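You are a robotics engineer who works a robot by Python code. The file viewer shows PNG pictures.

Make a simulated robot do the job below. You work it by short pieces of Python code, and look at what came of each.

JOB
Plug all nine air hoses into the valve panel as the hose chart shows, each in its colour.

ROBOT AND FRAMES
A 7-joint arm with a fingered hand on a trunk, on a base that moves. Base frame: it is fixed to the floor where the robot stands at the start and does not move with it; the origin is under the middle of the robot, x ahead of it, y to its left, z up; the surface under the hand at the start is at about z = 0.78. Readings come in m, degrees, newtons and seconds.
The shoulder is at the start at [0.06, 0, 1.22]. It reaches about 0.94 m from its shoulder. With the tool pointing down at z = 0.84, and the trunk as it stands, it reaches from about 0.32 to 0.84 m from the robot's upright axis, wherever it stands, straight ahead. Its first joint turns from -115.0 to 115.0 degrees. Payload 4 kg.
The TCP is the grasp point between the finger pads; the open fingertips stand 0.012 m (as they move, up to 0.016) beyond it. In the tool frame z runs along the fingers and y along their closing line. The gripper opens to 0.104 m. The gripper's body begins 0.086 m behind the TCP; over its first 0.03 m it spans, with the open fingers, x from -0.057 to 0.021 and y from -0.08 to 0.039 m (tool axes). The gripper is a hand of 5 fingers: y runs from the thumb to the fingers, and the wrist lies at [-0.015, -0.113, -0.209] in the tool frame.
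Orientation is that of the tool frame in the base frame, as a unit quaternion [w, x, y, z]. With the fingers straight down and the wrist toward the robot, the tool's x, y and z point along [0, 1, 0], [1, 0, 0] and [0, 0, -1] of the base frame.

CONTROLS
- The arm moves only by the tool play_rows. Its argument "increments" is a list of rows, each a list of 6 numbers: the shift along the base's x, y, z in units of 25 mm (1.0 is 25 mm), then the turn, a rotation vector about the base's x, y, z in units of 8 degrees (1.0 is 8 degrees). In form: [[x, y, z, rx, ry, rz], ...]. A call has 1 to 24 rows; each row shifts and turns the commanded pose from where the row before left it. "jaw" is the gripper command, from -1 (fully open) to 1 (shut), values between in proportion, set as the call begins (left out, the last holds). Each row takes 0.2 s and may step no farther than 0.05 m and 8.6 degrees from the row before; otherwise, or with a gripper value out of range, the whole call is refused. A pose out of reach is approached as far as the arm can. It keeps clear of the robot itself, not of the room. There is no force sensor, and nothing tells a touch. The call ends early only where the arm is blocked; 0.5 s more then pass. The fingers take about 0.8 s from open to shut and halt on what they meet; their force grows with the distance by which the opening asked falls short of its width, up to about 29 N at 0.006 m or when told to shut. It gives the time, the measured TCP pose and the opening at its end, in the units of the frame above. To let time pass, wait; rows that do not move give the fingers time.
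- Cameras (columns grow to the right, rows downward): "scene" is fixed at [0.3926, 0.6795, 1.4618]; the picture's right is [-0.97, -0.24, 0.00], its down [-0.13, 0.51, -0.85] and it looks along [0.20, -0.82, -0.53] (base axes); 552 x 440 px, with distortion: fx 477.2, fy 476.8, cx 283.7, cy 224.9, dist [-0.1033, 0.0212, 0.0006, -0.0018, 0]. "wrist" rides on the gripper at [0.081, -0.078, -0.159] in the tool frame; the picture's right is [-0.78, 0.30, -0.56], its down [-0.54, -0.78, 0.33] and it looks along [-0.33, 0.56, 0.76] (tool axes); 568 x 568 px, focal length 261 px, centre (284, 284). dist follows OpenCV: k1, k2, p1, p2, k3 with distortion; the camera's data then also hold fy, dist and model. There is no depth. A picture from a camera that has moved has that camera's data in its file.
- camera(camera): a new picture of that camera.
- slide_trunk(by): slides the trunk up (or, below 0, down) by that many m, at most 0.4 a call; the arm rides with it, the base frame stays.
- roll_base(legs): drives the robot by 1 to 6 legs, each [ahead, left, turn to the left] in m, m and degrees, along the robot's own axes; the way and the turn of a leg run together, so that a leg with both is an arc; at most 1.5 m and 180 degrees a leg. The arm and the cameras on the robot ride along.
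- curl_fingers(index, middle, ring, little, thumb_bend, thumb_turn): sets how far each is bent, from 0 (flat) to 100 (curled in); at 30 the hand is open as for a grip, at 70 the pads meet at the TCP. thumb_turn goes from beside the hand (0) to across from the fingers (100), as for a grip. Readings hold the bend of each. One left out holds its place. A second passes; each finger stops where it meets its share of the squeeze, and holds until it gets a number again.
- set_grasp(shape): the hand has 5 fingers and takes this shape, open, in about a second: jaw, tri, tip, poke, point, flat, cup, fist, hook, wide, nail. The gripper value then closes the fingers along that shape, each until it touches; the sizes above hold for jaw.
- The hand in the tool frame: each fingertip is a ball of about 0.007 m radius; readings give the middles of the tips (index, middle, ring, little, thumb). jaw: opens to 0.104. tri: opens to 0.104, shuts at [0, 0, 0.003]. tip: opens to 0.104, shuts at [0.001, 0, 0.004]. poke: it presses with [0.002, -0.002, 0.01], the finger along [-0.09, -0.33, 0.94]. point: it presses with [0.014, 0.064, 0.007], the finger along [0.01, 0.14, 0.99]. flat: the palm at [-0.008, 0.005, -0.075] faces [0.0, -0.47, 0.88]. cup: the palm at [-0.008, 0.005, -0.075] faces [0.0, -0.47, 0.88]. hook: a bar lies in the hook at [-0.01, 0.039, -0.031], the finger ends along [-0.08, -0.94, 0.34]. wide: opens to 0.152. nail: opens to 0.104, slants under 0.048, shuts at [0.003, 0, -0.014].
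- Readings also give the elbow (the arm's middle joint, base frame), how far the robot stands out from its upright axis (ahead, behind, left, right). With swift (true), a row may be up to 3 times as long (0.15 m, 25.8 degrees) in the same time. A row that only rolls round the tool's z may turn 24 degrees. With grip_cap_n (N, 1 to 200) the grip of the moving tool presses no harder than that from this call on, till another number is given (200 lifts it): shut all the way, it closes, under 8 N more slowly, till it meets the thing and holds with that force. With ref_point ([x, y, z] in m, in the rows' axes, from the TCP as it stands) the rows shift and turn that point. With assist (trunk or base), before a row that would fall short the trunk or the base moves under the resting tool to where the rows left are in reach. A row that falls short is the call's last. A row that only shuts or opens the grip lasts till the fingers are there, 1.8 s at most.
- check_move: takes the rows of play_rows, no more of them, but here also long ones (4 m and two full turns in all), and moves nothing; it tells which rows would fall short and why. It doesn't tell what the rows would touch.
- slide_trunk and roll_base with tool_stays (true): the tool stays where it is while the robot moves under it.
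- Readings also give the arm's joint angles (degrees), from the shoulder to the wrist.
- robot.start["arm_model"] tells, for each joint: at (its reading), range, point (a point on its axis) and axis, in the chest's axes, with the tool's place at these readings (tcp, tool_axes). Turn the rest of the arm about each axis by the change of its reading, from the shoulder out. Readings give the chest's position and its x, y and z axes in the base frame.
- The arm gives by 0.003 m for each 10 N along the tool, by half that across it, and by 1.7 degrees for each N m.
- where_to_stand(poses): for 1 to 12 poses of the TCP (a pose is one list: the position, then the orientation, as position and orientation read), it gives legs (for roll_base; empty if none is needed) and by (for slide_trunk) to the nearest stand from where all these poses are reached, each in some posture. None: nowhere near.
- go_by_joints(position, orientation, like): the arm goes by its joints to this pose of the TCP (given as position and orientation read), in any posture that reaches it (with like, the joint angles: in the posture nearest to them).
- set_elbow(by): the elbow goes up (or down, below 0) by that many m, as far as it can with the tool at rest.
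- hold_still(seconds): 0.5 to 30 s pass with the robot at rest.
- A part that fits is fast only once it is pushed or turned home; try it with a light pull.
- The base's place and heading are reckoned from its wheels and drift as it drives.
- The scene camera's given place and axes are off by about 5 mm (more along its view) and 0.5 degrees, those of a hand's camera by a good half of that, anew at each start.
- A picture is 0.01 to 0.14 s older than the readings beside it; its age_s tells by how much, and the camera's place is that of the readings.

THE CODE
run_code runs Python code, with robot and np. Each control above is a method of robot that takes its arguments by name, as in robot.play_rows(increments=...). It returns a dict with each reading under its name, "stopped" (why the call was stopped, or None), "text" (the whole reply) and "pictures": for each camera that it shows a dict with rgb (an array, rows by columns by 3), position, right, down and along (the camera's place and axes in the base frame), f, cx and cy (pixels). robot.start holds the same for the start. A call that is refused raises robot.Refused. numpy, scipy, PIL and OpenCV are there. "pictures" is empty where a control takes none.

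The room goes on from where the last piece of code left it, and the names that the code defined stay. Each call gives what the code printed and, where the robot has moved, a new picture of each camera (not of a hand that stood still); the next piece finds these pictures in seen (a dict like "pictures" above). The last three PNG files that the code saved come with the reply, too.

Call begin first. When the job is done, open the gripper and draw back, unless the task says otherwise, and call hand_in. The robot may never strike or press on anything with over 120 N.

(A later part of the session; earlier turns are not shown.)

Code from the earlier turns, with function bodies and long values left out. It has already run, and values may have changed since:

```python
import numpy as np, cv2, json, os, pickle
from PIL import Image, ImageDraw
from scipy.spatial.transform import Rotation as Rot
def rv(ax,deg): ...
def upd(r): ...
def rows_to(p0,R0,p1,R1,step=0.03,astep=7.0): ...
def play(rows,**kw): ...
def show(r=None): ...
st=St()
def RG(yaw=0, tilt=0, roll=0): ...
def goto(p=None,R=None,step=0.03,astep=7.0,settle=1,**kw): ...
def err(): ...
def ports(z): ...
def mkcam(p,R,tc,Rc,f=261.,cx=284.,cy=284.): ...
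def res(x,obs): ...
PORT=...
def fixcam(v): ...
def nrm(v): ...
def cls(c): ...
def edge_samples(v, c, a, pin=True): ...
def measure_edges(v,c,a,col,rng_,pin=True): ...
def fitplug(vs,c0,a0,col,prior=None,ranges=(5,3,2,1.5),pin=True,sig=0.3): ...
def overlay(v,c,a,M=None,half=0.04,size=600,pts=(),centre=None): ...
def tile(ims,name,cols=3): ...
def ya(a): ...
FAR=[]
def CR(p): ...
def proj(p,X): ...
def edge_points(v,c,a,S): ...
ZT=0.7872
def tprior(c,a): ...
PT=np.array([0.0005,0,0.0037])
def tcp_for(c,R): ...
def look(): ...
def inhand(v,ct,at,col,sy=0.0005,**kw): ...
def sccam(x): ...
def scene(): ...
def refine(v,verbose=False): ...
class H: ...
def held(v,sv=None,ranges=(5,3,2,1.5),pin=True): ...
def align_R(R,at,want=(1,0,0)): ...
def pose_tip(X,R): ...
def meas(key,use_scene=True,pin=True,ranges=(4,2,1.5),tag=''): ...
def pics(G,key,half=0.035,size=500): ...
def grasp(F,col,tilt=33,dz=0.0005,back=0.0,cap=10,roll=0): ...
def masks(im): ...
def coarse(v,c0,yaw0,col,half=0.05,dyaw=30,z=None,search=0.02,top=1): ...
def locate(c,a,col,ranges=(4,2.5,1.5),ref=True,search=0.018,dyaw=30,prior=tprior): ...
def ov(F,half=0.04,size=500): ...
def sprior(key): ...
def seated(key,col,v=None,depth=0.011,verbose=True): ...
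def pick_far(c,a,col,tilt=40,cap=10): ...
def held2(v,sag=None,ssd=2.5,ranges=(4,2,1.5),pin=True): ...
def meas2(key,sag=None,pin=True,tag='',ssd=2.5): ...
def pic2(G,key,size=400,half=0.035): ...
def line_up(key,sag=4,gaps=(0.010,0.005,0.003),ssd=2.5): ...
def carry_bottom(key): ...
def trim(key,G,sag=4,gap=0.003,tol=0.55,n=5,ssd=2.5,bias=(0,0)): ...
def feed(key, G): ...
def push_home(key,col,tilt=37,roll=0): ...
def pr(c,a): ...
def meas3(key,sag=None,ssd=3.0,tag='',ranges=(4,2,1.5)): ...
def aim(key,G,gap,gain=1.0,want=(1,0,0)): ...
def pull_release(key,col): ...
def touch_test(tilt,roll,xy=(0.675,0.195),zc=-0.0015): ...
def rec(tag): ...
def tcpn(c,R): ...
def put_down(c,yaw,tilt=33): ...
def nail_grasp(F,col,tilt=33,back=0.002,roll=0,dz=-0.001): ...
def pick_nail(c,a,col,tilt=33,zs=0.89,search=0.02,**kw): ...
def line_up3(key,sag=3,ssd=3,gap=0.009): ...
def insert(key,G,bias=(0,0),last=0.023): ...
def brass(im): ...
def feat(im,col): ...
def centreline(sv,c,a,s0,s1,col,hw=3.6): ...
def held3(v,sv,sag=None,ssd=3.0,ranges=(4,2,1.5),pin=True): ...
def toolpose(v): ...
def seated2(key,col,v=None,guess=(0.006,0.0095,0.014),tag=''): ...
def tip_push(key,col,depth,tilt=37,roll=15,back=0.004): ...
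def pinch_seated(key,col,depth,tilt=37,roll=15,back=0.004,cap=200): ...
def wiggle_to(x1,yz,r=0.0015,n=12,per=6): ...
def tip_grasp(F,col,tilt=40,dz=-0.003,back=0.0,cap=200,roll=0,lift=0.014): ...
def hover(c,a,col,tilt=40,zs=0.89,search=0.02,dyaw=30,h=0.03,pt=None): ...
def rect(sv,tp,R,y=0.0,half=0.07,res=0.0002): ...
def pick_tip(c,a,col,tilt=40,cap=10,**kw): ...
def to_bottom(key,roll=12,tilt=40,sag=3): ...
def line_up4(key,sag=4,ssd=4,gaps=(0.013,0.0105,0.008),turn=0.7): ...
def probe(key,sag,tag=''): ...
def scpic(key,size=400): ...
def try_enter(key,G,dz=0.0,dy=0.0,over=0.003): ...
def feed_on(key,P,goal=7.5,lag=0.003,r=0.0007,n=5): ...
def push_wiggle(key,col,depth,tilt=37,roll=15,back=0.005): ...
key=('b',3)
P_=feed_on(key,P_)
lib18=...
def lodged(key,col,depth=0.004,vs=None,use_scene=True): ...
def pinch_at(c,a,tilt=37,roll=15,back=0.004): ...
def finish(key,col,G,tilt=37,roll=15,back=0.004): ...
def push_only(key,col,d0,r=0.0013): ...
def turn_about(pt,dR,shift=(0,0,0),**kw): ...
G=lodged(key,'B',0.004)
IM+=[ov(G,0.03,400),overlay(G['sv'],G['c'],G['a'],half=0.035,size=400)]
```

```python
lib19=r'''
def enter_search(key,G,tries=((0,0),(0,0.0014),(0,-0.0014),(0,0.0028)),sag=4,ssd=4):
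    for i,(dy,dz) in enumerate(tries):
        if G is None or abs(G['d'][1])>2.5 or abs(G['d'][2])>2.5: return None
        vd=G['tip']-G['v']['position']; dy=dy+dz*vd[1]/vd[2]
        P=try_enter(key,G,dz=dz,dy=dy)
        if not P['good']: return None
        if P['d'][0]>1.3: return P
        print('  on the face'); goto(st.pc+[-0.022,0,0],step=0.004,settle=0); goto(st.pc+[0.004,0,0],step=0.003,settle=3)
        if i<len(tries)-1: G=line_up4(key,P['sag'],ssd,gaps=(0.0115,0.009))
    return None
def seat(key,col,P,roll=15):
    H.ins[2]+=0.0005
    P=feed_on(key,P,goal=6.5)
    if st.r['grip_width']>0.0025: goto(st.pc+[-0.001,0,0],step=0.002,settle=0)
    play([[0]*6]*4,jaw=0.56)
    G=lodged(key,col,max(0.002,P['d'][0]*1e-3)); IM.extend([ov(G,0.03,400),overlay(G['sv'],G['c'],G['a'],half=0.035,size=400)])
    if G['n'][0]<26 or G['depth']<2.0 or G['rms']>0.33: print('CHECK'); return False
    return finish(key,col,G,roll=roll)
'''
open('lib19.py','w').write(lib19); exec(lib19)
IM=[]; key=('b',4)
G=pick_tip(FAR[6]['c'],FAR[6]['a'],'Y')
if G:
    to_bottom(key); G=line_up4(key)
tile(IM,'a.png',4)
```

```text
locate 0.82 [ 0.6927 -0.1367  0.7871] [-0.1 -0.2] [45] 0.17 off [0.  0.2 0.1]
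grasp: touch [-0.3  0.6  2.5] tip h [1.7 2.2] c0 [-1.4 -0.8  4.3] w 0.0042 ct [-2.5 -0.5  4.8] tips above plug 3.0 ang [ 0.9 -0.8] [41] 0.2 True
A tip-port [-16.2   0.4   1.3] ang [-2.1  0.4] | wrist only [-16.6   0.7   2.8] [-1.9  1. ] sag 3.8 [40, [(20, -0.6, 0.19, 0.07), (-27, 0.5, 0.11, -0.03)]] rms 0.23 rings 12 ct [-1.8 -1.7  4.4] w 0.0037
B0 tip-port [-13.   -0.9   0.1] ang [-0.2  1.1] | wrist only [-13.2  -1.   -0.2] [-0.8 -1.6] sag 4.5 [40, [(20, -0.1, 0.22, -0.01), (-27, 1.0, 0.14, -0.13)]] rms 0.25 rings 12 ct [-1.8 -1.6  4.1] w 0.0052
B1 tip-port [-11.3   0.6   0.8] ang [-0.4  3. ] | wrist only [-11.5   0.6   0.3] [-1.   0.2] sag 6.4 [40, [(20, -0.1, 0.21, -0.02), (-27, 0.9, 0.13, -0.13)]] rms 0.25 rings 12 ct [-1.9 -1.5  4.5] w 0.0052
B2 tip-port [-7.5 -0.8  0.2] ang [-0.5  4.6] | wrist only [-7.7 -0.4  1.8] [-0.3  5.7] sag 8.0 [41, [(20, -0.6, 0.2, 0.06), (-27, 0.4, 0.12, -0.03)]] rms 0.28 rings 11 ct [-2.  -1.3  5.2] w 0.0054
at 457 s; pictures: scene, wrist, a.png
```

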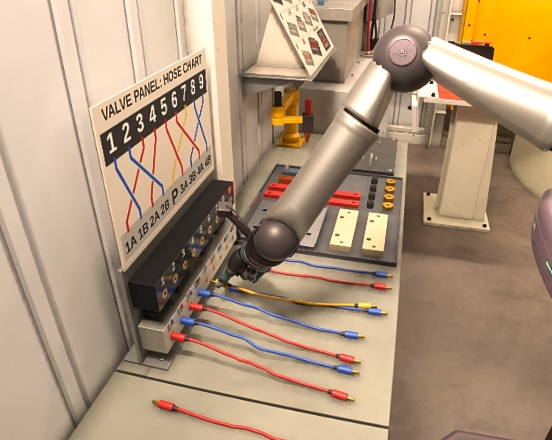

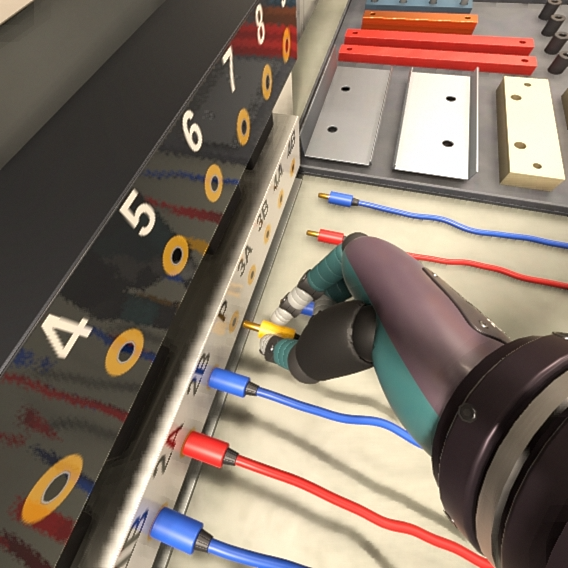

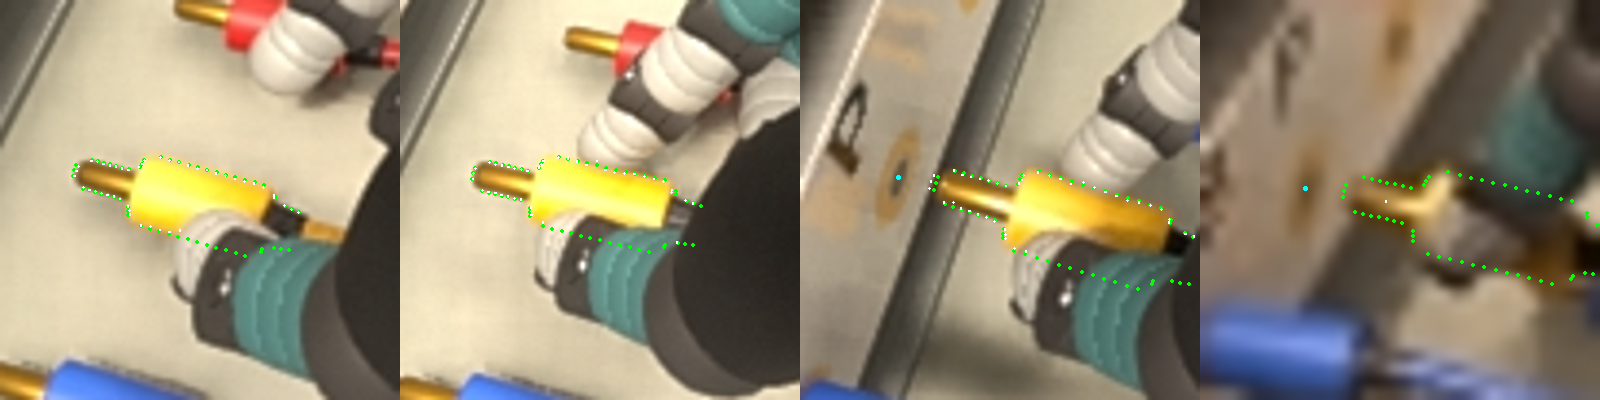

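```python
IM=[]
aim(key,G,0.014,0.6); G=line_up4(key,6,3,gaps=(0.011,0.009),turn=0)
P_=enter_search(key,G)
if P_: print(seat(key,'Y',P_))
tile(IM,'a.png',4)
```

```text
A tip-port [-13.9  -0.    0.8] ang [-0.8  3.1] | wrist only [-14.1   0.1   1.7] [-0.8  3.1] sag 9.2 [41, [(20, -0.5, 0.2, 0.06), (-27, 0.4, 0.14, -0.01)]] rms 0.22 rings 10 ct [-1.9 -1.5  5.2] w 0.0054
B0 tip-port [-11.2   0.1  -1.4] ang [-1.2  1.3] | wrist only [-11.3  -0.   -2.1] [-1.7 -1.3] sag 7.5 [41, [(20, 0.0, 0.2, -0.04), (-27, 0.9, 0.14, -0.19)]] rms 0.29 rings 10 ct [-2.3 -1.6  4.8] w 0.0054
B1 tip-port [-9.2 -0.3  0.4] ang [-0.9  2.1] | wrist only [-9.2 -0.3  0.1] [-1.   0.7] sag 8.3 [41, [(20, -0.1, 0.2, -0.02), (-27, 0.7, 0.14, -0.17)]] rms 0.25 rings 10 ct [-2.2 -1.5  5. ] w 0.0054
  feed enter [2.8 0.2 1.6] ang [-1.6  1.9] [24] rings 7 ct [-1.9 -1.9  4.1] off [-0.1 -0.2  0.2] w 0.0055
  feed on [4.1 0.5 1.8] ang [-0.5  2.6] [22] rings 7 ct [-2.3 -1.7  4.1] off [-1.3 -0.2 -0.2] w 0.0058
  feed on [4.7 1.  1.4] ang [0.3 2.9] [22] rings 7 ct [-2.6 -1.7  4.5] off [-1.9 -0.2 -0.3] w 0.0049
  feed on [7.1 0.5 2.1] ang [-1.4  3. ] [22] rings 5 ct [-2.  -1.9  4.9] off [-1.  -0.1  0.4] w 0.0043
lodged depth 7.7 [-0.7  6.4] [39] 0.21 [0.2 0.1 0.4 0.5 1.2 0.1] (1.1, 0.14)
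  pinch err [0.1 0.4 0.8]
levelled depth 8.1 ang [3.4 1. ] [36] rms 0.25 rings 9 off [ 0.2  0.2 -0.3] ct [3.4 1.5 5.3] w 0.0068
push 12.6 depth 8.2 ang [4.3 1.8] [34] rms 0.25 rings 8 off [-3.1 -0.  -1. ] ct [2.8 1.4 4.2] w 0.007
push 14.7 depth 9.2 ang [3.4 1.3] [32] rms 0.20 rings 8 off [-4.   0.1 -1.3] ct [2.9 1.1 3.8] w 0.007
push 17.7 depth 12.0 ang [2.8 1.5] [32] rms 0.21 rings 8 off [-4.2  0.4 -1.8] ct [3.1 0.9 3.4] w 0.0071
push 22.5 depth 14.2 ang [2.4 1. ] [31] rms 0.17 rings 8 off [-6.1  0.4 -2.1] ct [2.9 0.5 2.7] w 0.0073
pull: depth 14.4 ang [1.7 0.8] [32] rms 0.25 rings 8 tool-cmd [ 2.1  1.3 -1.4] ct [4.8 1.1 4.8] w 0.0072
free: depth 14.0 ang [1.7 0.3] [40] rms 0.16 rings 10 tool-cmd [ 0.8 -0.1 -0.5] ct [ 7.   0.1 29.7] w 0.0267
True
at 493 s; pictures: scene, wrist, a.png
```

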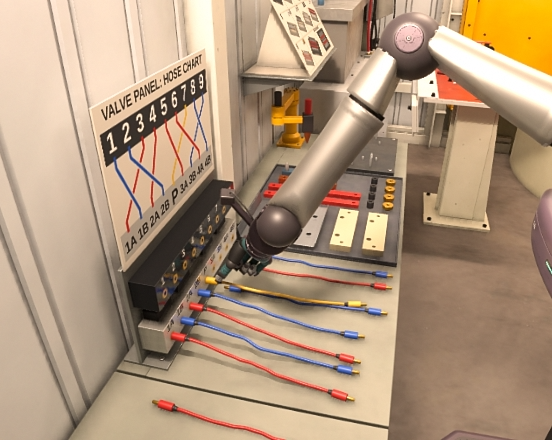

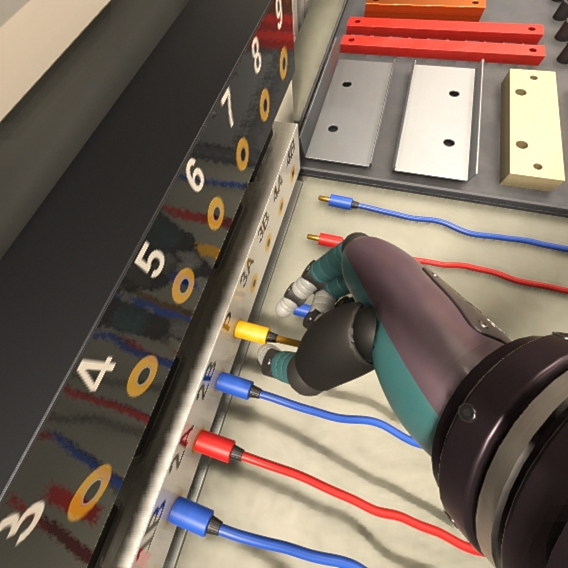

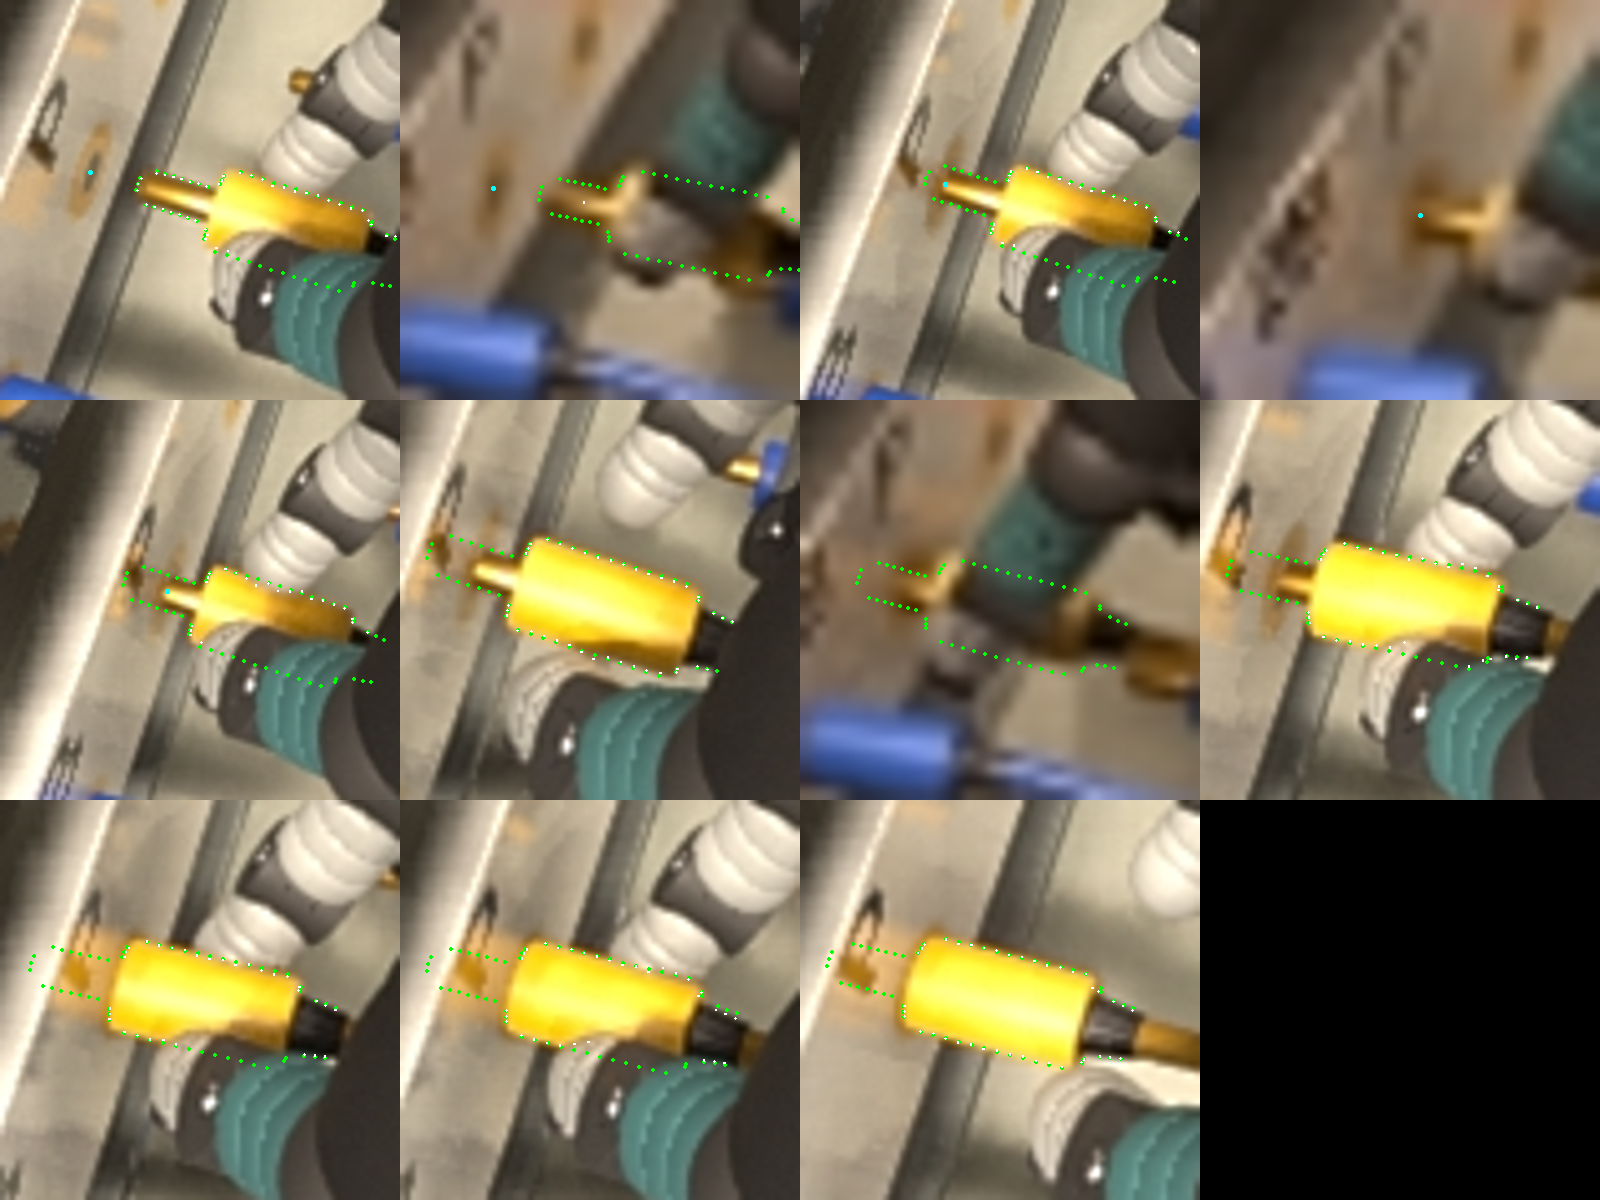

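```python
lib20=r'''
def topview(v,name='a.png',xr=(0.32,0.76),yr=(-0.30,0.34),res=0.0005,z=ZT-0.002):
    xs=np.arange(xr[1],xr[0],-res); ys=np.arange(yr[1],yr[0],-res); Y,X=np.meshgrid(ys,xs)
    uv=proj(v,np.c_[X.ravel(),Y.ravel(),np.full(X.size,z)]).reshape(*X.shape,2).astype(np.float32)
    im=Image.fromarray(cv2.remap(v['rgb'],uv[...,0],uv[...,1],cv2.INTER_CUBIC)); d=ImageDraw.Draw(im)
    for x in np.arange(0.35,xr[1],0.05):
        d.text((2,(xr[1]-x)/res-5),'%.2f'%x,fill=(0,120,0))
        for y in np.arange(-0.3,yr[1],0.05):
            U,V=(yr[1]-y)/res,(xr[1]-x)/res; d.ellipse([U-1.5,V-1.5,U+1.5,V+1.5],fill=(0,160,0))
    for y in np.arange(-0.3,yr[1],0.05): d.text(((yr[1]-y)/res-12,im.size[1]-12),'%.2f'%y,fill=(0,120,0))
    if name: im.save(name)
    return im
def overview(p=(0.60,-0.24,0.97),R=None,name='a.png'):
    goto([min(st.pc[0],0.68),st.pc[1],max(st.pc[2],0.92)],step=0.015,settle=0)
    goto(p,RG(70,10) if R is None else R,settle=3); v=look(); topview(v,name); return v
'''
open('lib20.py','w').write(lib20); exec(lib20)
v=overview(); show(); topview(scene(),'b.png')
```

```text
{'t': 498.6, 'position': [0.5999, -0.2397, 0.9689], 'orientation': [-0.048, 0.816, 0.572, 0.07], 'grip_width': 0.0263, 'bend': [60.0, 93.0, 95.0, 96.0, 59.0, 100.0], 'joint angles': [46.0, 51.4, 21.2, 92.4, 22.4, 4.6, -36.2], 'elbow': [0.2514, -0.1966, 1.4387]}
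at 499 s; pictures: scene, wrist, a.png, b.png
```

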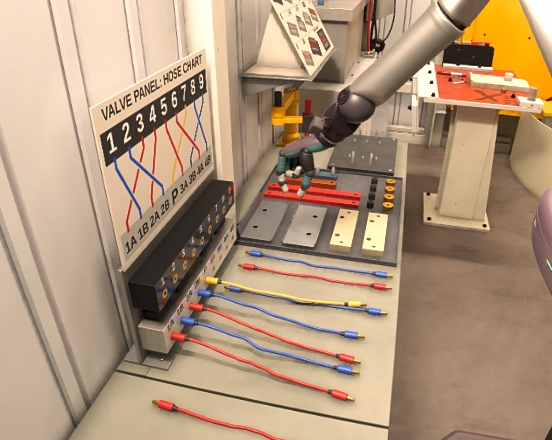

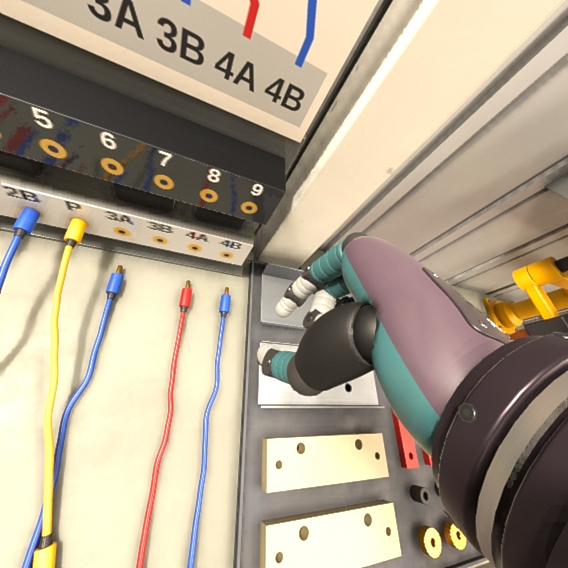

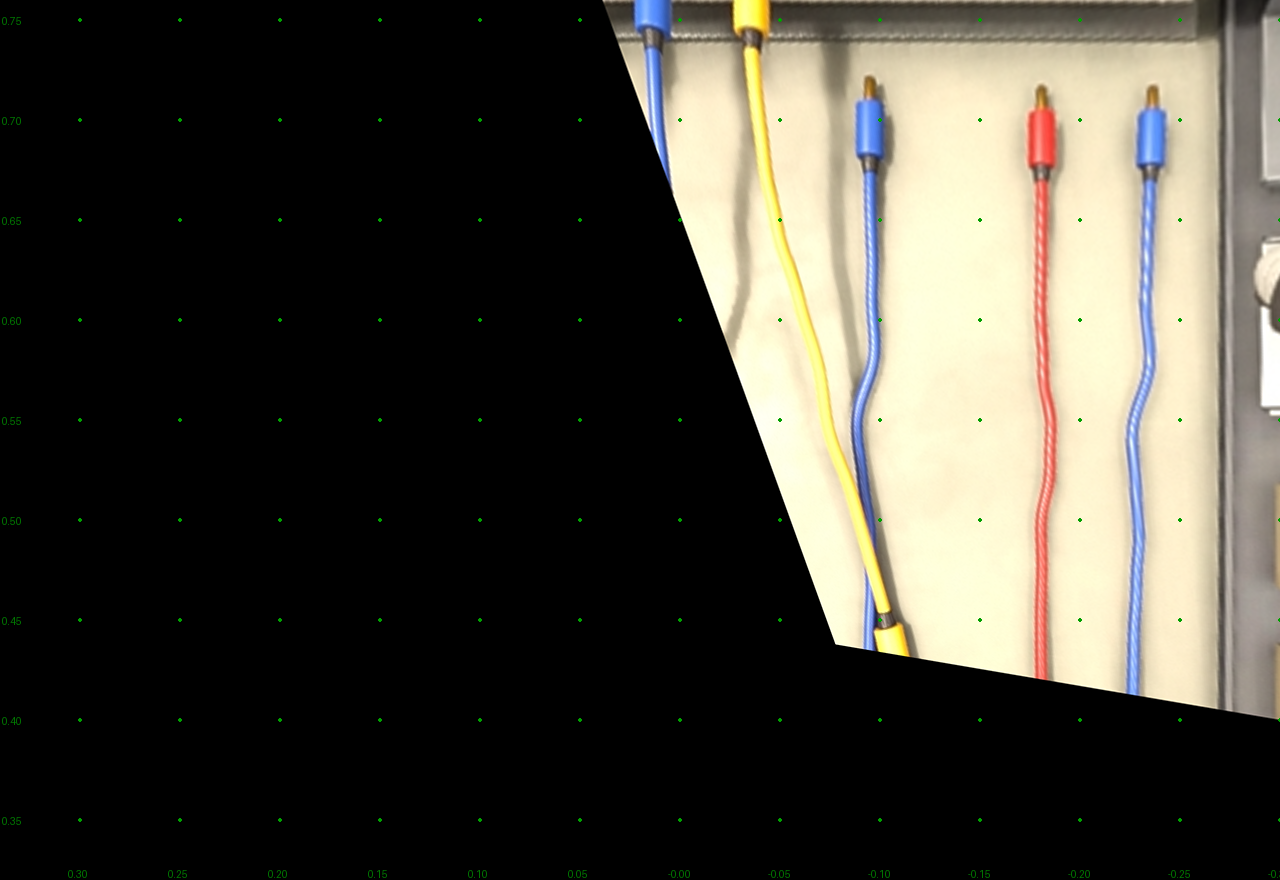

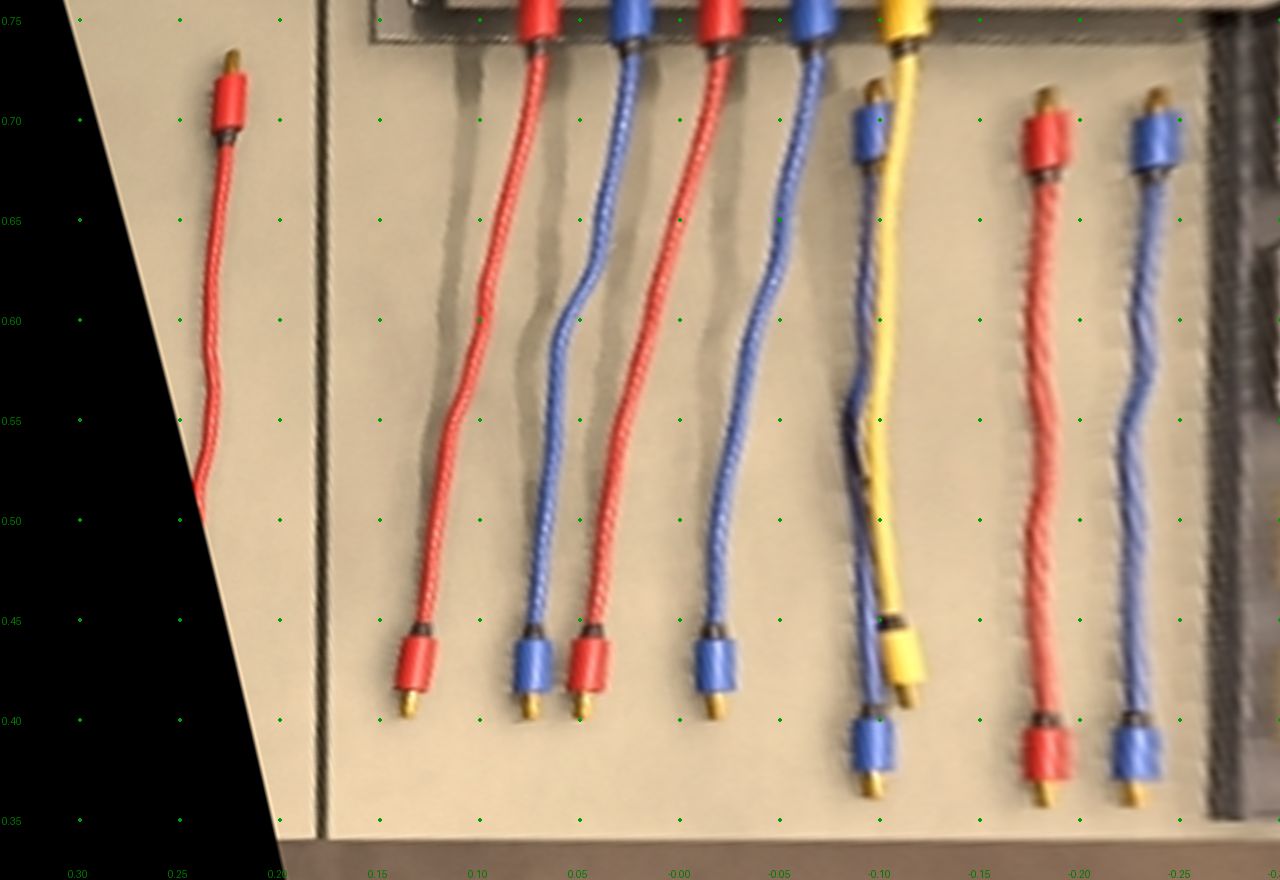

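```python
lib21=r'''
def goto_yaw(p,yaw0,yaw1,tilt0,tilt1,roll0=0,roll1=0,n=None,check=False,**kw):
    n=n or max(2,int(np.ceil(max(abs(yaw1-yaw0)/6.0,np.linalg.norm(np.array(p)-st.pc)/0.02))))
    P=[st.pc+(np.array(p)-st.pc)*s for s in np.linspace(0,1,n+1)]
    Rs=[st.Rc]+[RG(yaw0+(yaw1-yaw0)*s,tilt0+(tilt1-tilt0)*s,roll0+(roll1-roll0)*s) for s in np.linspace(0,1,n+1)[1:]]
    return path(P[1:],Rs[1:],check=check,**kw)
def path(P,Rs,check=False,settle=1,**kw):
    rows=[]; p,R=st.pc,st.Rc
    for p1,R1 in zip(P,Rs): rows+=rows_to(p,R,p1,R1,0.04,8.0); p,R=np.array(p1),R1
    if check:
        k=-(-len(rows)//24); big=[]; p,R=st.pc,st.Rc; idx=list(range(len(P)-1,-1,-k))[::-1]
        for i in idx: big.append([float(q) for q in np.r_[(P[i]-p)/0.025,Rot.from_matrix(Rs[i]@R.T).as_rotvec()*180/np.pi/8]]); p,R=np.array(P[i]),Rs[i]
        return robot.check_move(increments=big)['text']
    r=play(rows+[[0]*6]*settle,**kw)
    if r['stopped']: st.pc=st.p.copy(); st.Rc=st.R.copy()
    else: st.pc=p.copy(); st.Rc=R.copy()
    return r
'''
open('lib21.py','w').write(lib21); exec(lib21)
goto([0.55,-0.08,0.93],RG(70,25),settle=1); show()
tgt=tcp_for([0.445,-0.11,0.85],RG(185,22))
print(goto_yaw(tgt,70,185,25,22,check=True))
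```

```text
{'t': 500.4, 'position': [0.5496, -0.0792, 0.9313], 'orientation': [-0.122, 0.8, 0.56, 0.176], 'grip_width': 0.0263, 'bend': [60.0, 93.0, 95.0, 96.0, 59.0, 100.0], 'joint angles': [59.9, 63.4, 46.4, 113.0, 19.5, -18.3, -37.6], 'elbow': [0.216, -0.273, 1.3759]}
every row is in reach
fingertips at the last pose, as now bent (base frame): [[0.443, -0.091, 0.85], [0.472, -0.112, 0.894], [0.49, -0.113, 0.897], [0.503, -0.113, 0.898], [0.446, -0.131, 0.853]]
at 500 s; pictures: scene, wrist
```

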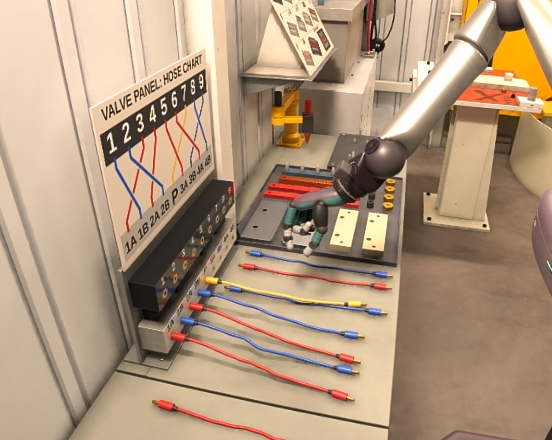

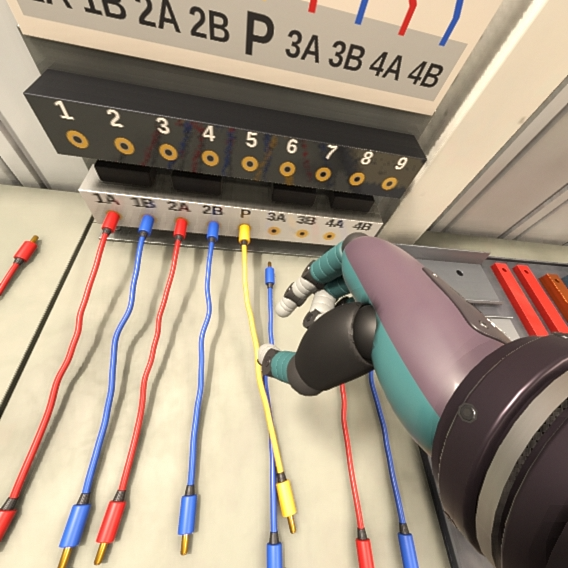

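```python
goto_yaw(tgt,70,185,25,22); show(); print(err())
IM=[]
F=hover([0.431,-0.109,ZT],[-1,-0.15,0],'Y',tilt=22,search=0.02); show()
tile([ov(F,0.06,700)],'a.png')
```

```text
{'t': 504.9, 'position': [0.4455, -0.1091, 0.8549], 'orientation': [-0.19, -0.044, 0.981, -0.004], 'grip_width': 0.0263, 'bend': [60.0, 93.0, 95.0, 96.0, 59.0, 100.0], 'joint angles': [50.7, 82.6, 45.5, 73.7, -24.1, 73.3, -97.1], 'elbow': [0.2799, -0.2692, 1.2623]}
(array([-1.3,  0.7,  1.7]), array([ 0.51, -0.05,  0.04]))
locate 0.87 [ 0.4329 -0.1055  0.7872] [-167.2   -0.1] [49] 0.24 off [-1.6  0.6  0. ]
{'t': 506.3, 'position': [0.4441, -0.1059, 0.8212], 'orientation': [-0.19, -0.075, 0.979, -0.012], 'grip_width': 0.0263, 'bend': [60.0, 93.0, 95.0, 96.0, 59.0, 100.0], 'joint angles': [48.0, 86.5, 43.8, 70.4, -26.1, 73.3, -100.0], 'elbow': [0.2942, -0.2621, 1.2406]}
at 506 s; pictures: scene, wrist, a.png
```

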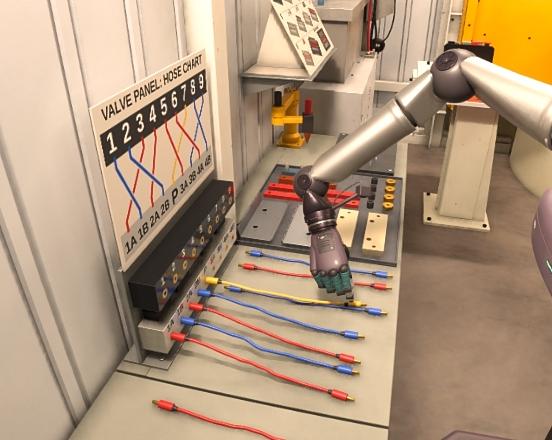

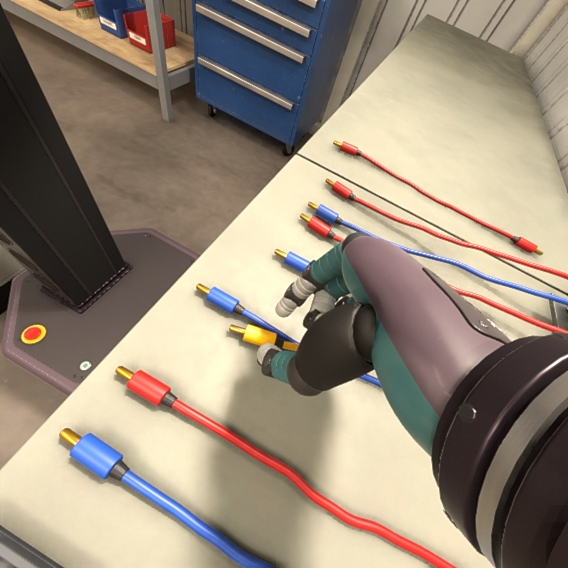

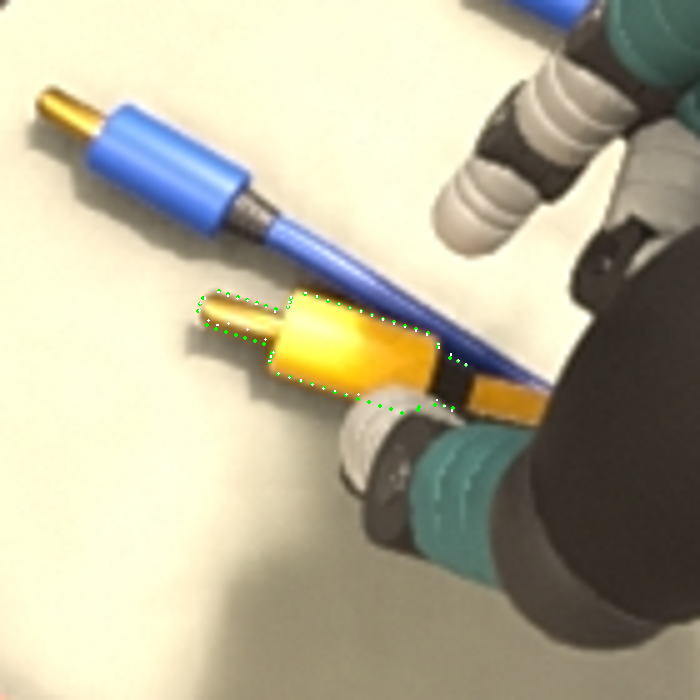

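```python
IM=[]
c,a=F['c'],nrm(F['a']*[1,1,0]); Rg=RG(ya(a)[0],22); cg=c+0.005*a+[0,0.002,-0.001]; p=tcp_for(cg,Rg)-F['off']
goto(p+[0,0,0.018],Rg,step=0.01,settle=0,jaw=0.45); goto(p,Rg,step=0.004,settle=2); print(err())
IM.append(overlay(look(),c,a,size=450))
play([[0]*6],jaw=1,grip_cap_n=6); play([[0]*6]*2,grip_cap_n=8); IM.append(overlay(look(),c,a,size=450)); print(st.r['grip_width'])
goto(st.pc+[0,0,0.022],step=0.005,settle=2); IM.append(overlay(look(),c+[0,0,0.02],a,size=450)); print(st.r['grip_width'])
IM.append(overlay(scene(),c,None,half=0.08,size=450))
tile(IM,'a.png',4)
```

```text
(array([0. , 0.9, 2.1]), array([ 0.28, -0.28, -0.1 ]))
0.0062
0.0038
at 513 s; pictures: scene, wrist, a.png
```

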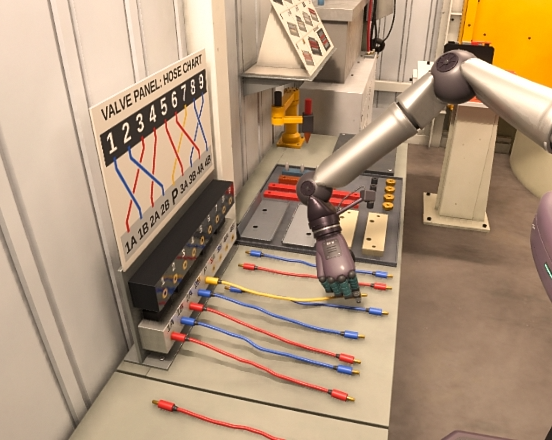

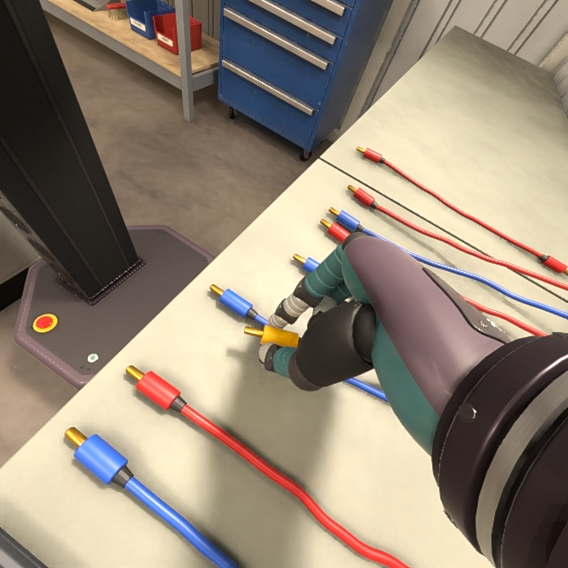

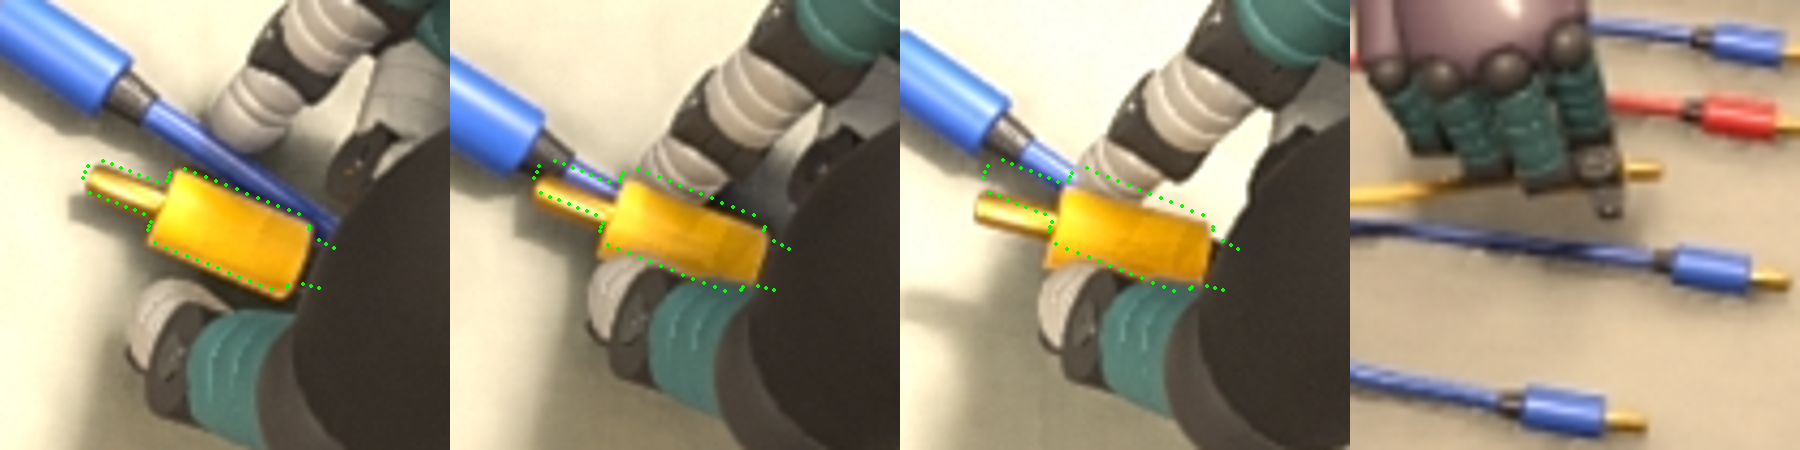

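```python
Rg=RG(182,22)
goto(tcp_for([0.427,-0.058,ZT+0.021],Rg),Rg,step=0.008,settle=0)
goto(tcp_for([0.427,-0.058,ZT+0.003],Rg),Rg,step=0.005,settle=2)
play([[0]*6]*4,jaw=0.54); goto(st.pc+[0,0,0.05],step=0.012,settle=0)
tgt=tcp_for([0.64,-0.11,0.91],RG(0,40))
print(goto_yaw(tgt,182,0,22,40,check=True))
goto_yaw(tcp_for([0.53,-0.1,0.92],RG(90,30)),182,90,22,30,settle=0); show()
goto_yaw(tgt,90,0,30,40); show(); print(err())
topview(scene(),'b.png')
```

```text
every row is in reach
fingertips at the last pose, as now bent (base frame): [[0.638, -0.13, 0.911], [0.599, -0.107, 0.944], [0.581, -0.104, 0.941], [0.568, -0.103, 0.938], [0.638, -0.091, 0.912]]
{'t': 522.7, 'position': [0.5288, -0.1024, 0.9231], 'orientation': [-0.182, 0.682, 0.684, 0.184], 'grip_width': 0.0255, 'bend': [60.0, 93.0, 95.0, 96.0, 60.0, 100.0], 'joint angles': [69.3, 68.7, 48.4, 103.8, 10.4, 10.0, -49.9], 'elbow': [0.1765, -0.3039, 1.337]}
{'t': 526.6, 'position': [0.6354, -0.109, 0.913], 'orientation': [0.001, 0.941, 0.002, 0.339], 'grip_width': 0.0255, 'bend': [60.0, 93.0, 95.0, 96.0, 60.0, 100.0], 'joint angles': [46.6, 91.5, 65.5, 99.1, 33.8, -85.7, -9.2], 'elbow': [0.3008, -0.2564, 1.2087]}
(array([-1.8,  1. ,  0.5]), array([-0.19,  0.38,  0.18]))
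at 527 s; pictures: scene, wrist, b.png
```

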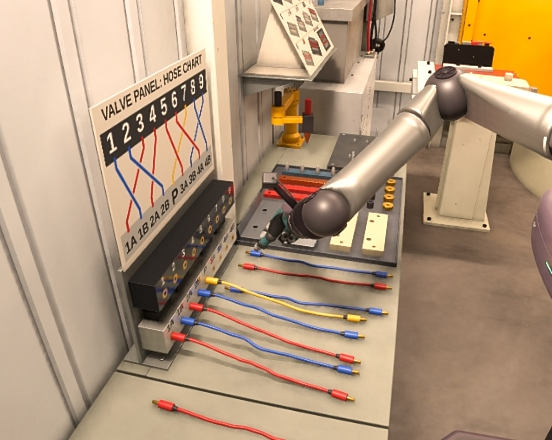

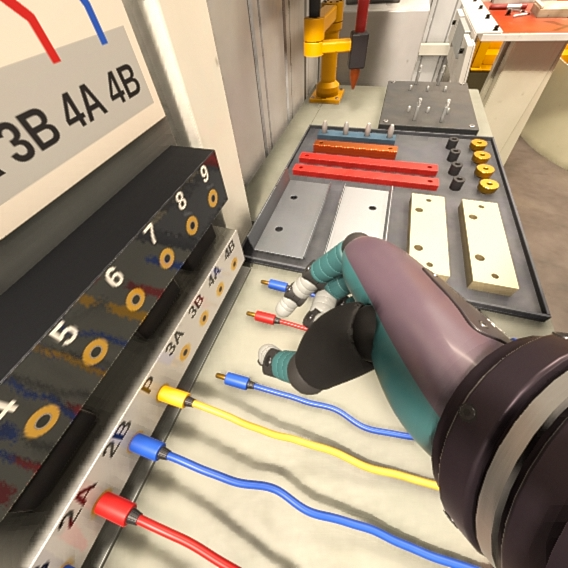

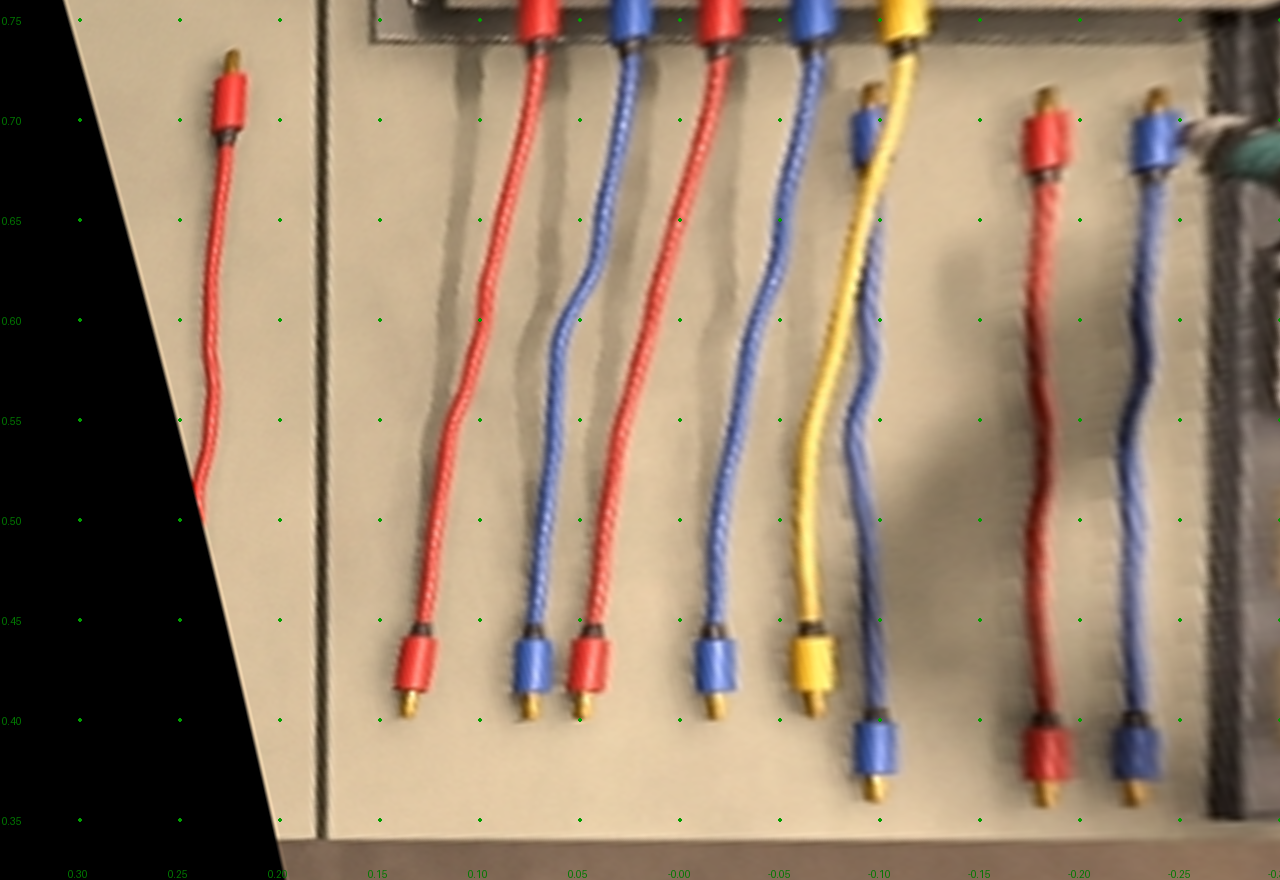

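```python
r=upd(robot.set_elbow(by=0.18)); show(); print(err())
IM=[]
G=pick_tip([0.690,-0.093,ZT],[1,0,0],'B')
if G:
    Rg=RG(0,40)
    goto(np.array([0.693,-0.125,0.812])-Rg@H.ct,Rg,step=0.008,settle=0)
    goto(np.array([0.695,-0.150,0.86])-Rg@H.ct,Rg,step=0.01,settle=0)
    goto(np.array([0.695,-0.141,0.83])-Rg@H.ct,Rg,step=0.01,settle=1)
    put_down([0.693,-0.141],0,40)
    goto([0.66,-0.14,0.92],step=0.02)
tile(IM,'a.png',4); topview(scene(),'b.png')
```

```text
{'t': 528.6, 'position': [0.636, -0.1101, 0.9142], 'orientation': [0.001, 0.941, 0.003, 0.339], 'grip_width': 0.0255, 'bend': [60.0, 93.0, 95.0, 96.0, 60.0, 100.0], 'joint angles': [13.1, 61.9, 16.9, 99.0, 61.7, -52.1, 22.3], 'elbow': [0.3621, -0.0696, 1.3798]}
(array([-1.2, -0.1,  1.7]), array([-0.23,  0.38,  0.28]))
locate 0.82 [ 0.691  -0.0936  0.7871] [ 1.3 -0.2] [47] 0.13 off [-1.3  0.5  1.8]
grasp: touch [-0.1  0.6  4.7] tip h [2.8 3.7] c0 [-1.  -0.8  4.5] w 0.0142 ct [-1.3  0.4  3.6] tips above plug 2.1 ang [4.9 0.3] [43] 0.16 True
at 550 s; pictures: scene, wrist, a.png, b.png
```

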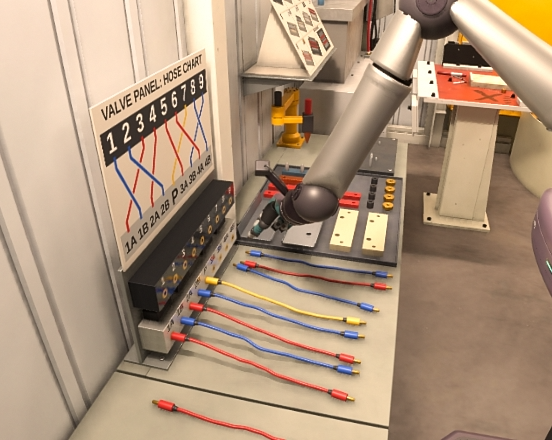

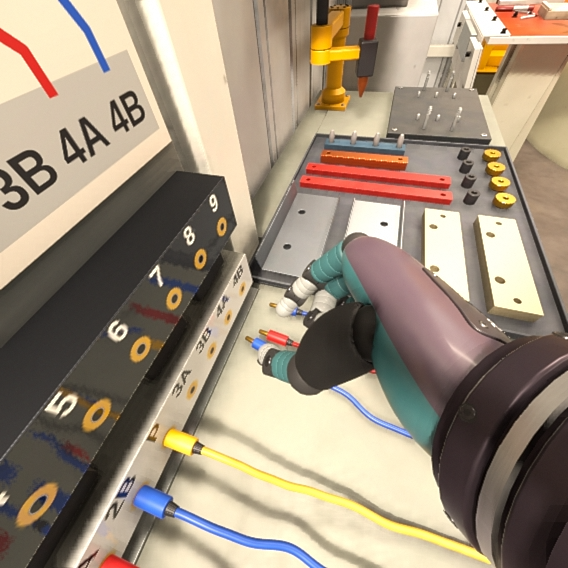

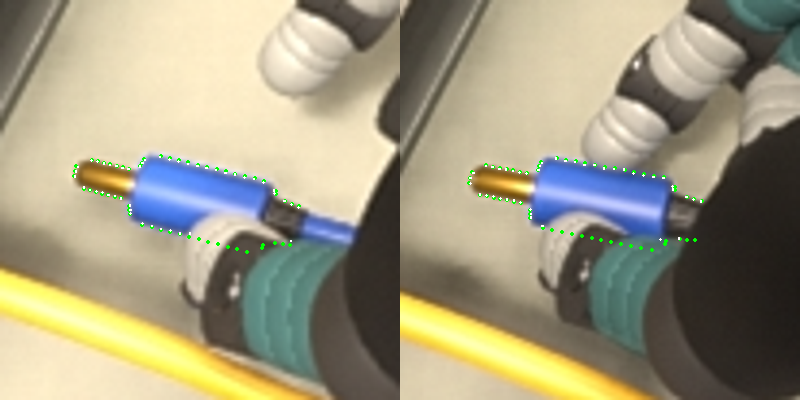

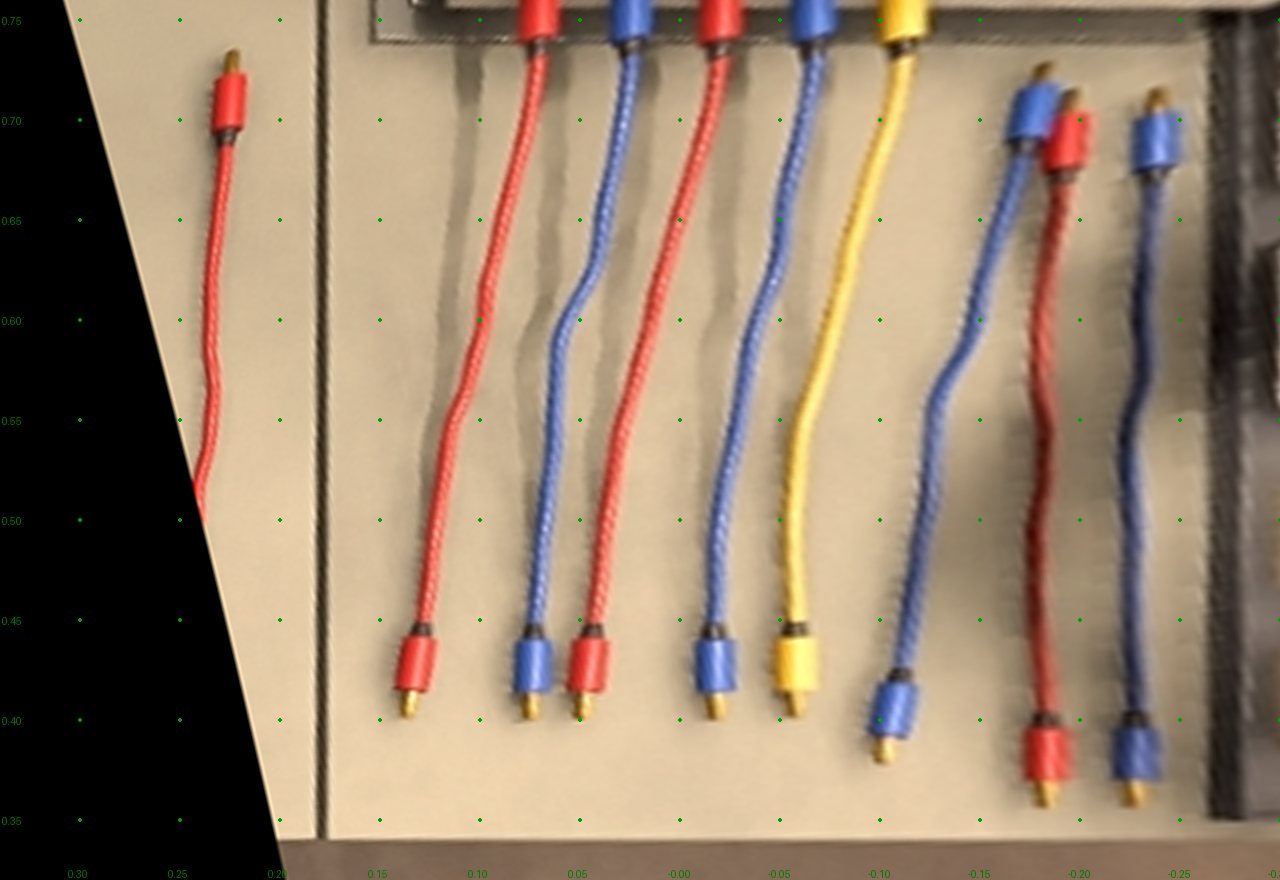

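```python
IM=[]
Rg=RG(0,25)
goto(tcp_for([0.664,-0.1565,0.83],Rg),Rg,jaw=0.54,settle=2); v=refine(look()); off=v['tp']-st.pc
IM.append(overlay(v,np.array([0.68,-0.17,ZT]),None,half=0.05,size=450,pts=[[0.664,-0.1765,0.783],[0.664,-0.137,0.783]]))
goto(tcp_for([0.664,-0.1565,ZT+0.003],Rg)-off,Rg,step=0.006,settle=1); print(err())
goto(st.pc+[0,0.036,0],step=0.004,settle=1)
goto(st.pc+[0,-0.005,0],step=0.004,settle=0)
goto(st.pc+[0,0,0.035],step=0.008,settle=2)
IM.append(overlay(look(),np.array([0.68,-0.15,ZT]),None,half=0.06,size=450))
goto([0.64,-0.12,0.93],step=0.02)
tile(IM,'a.png',4); topview(scene(),'b.png')
```

```text
(array([-1.2,  0.5,  0.7]), array([-0.21,  0.04,  0.42]))
at 559 s; pictures: scene, wrist, a.png, b.png
```

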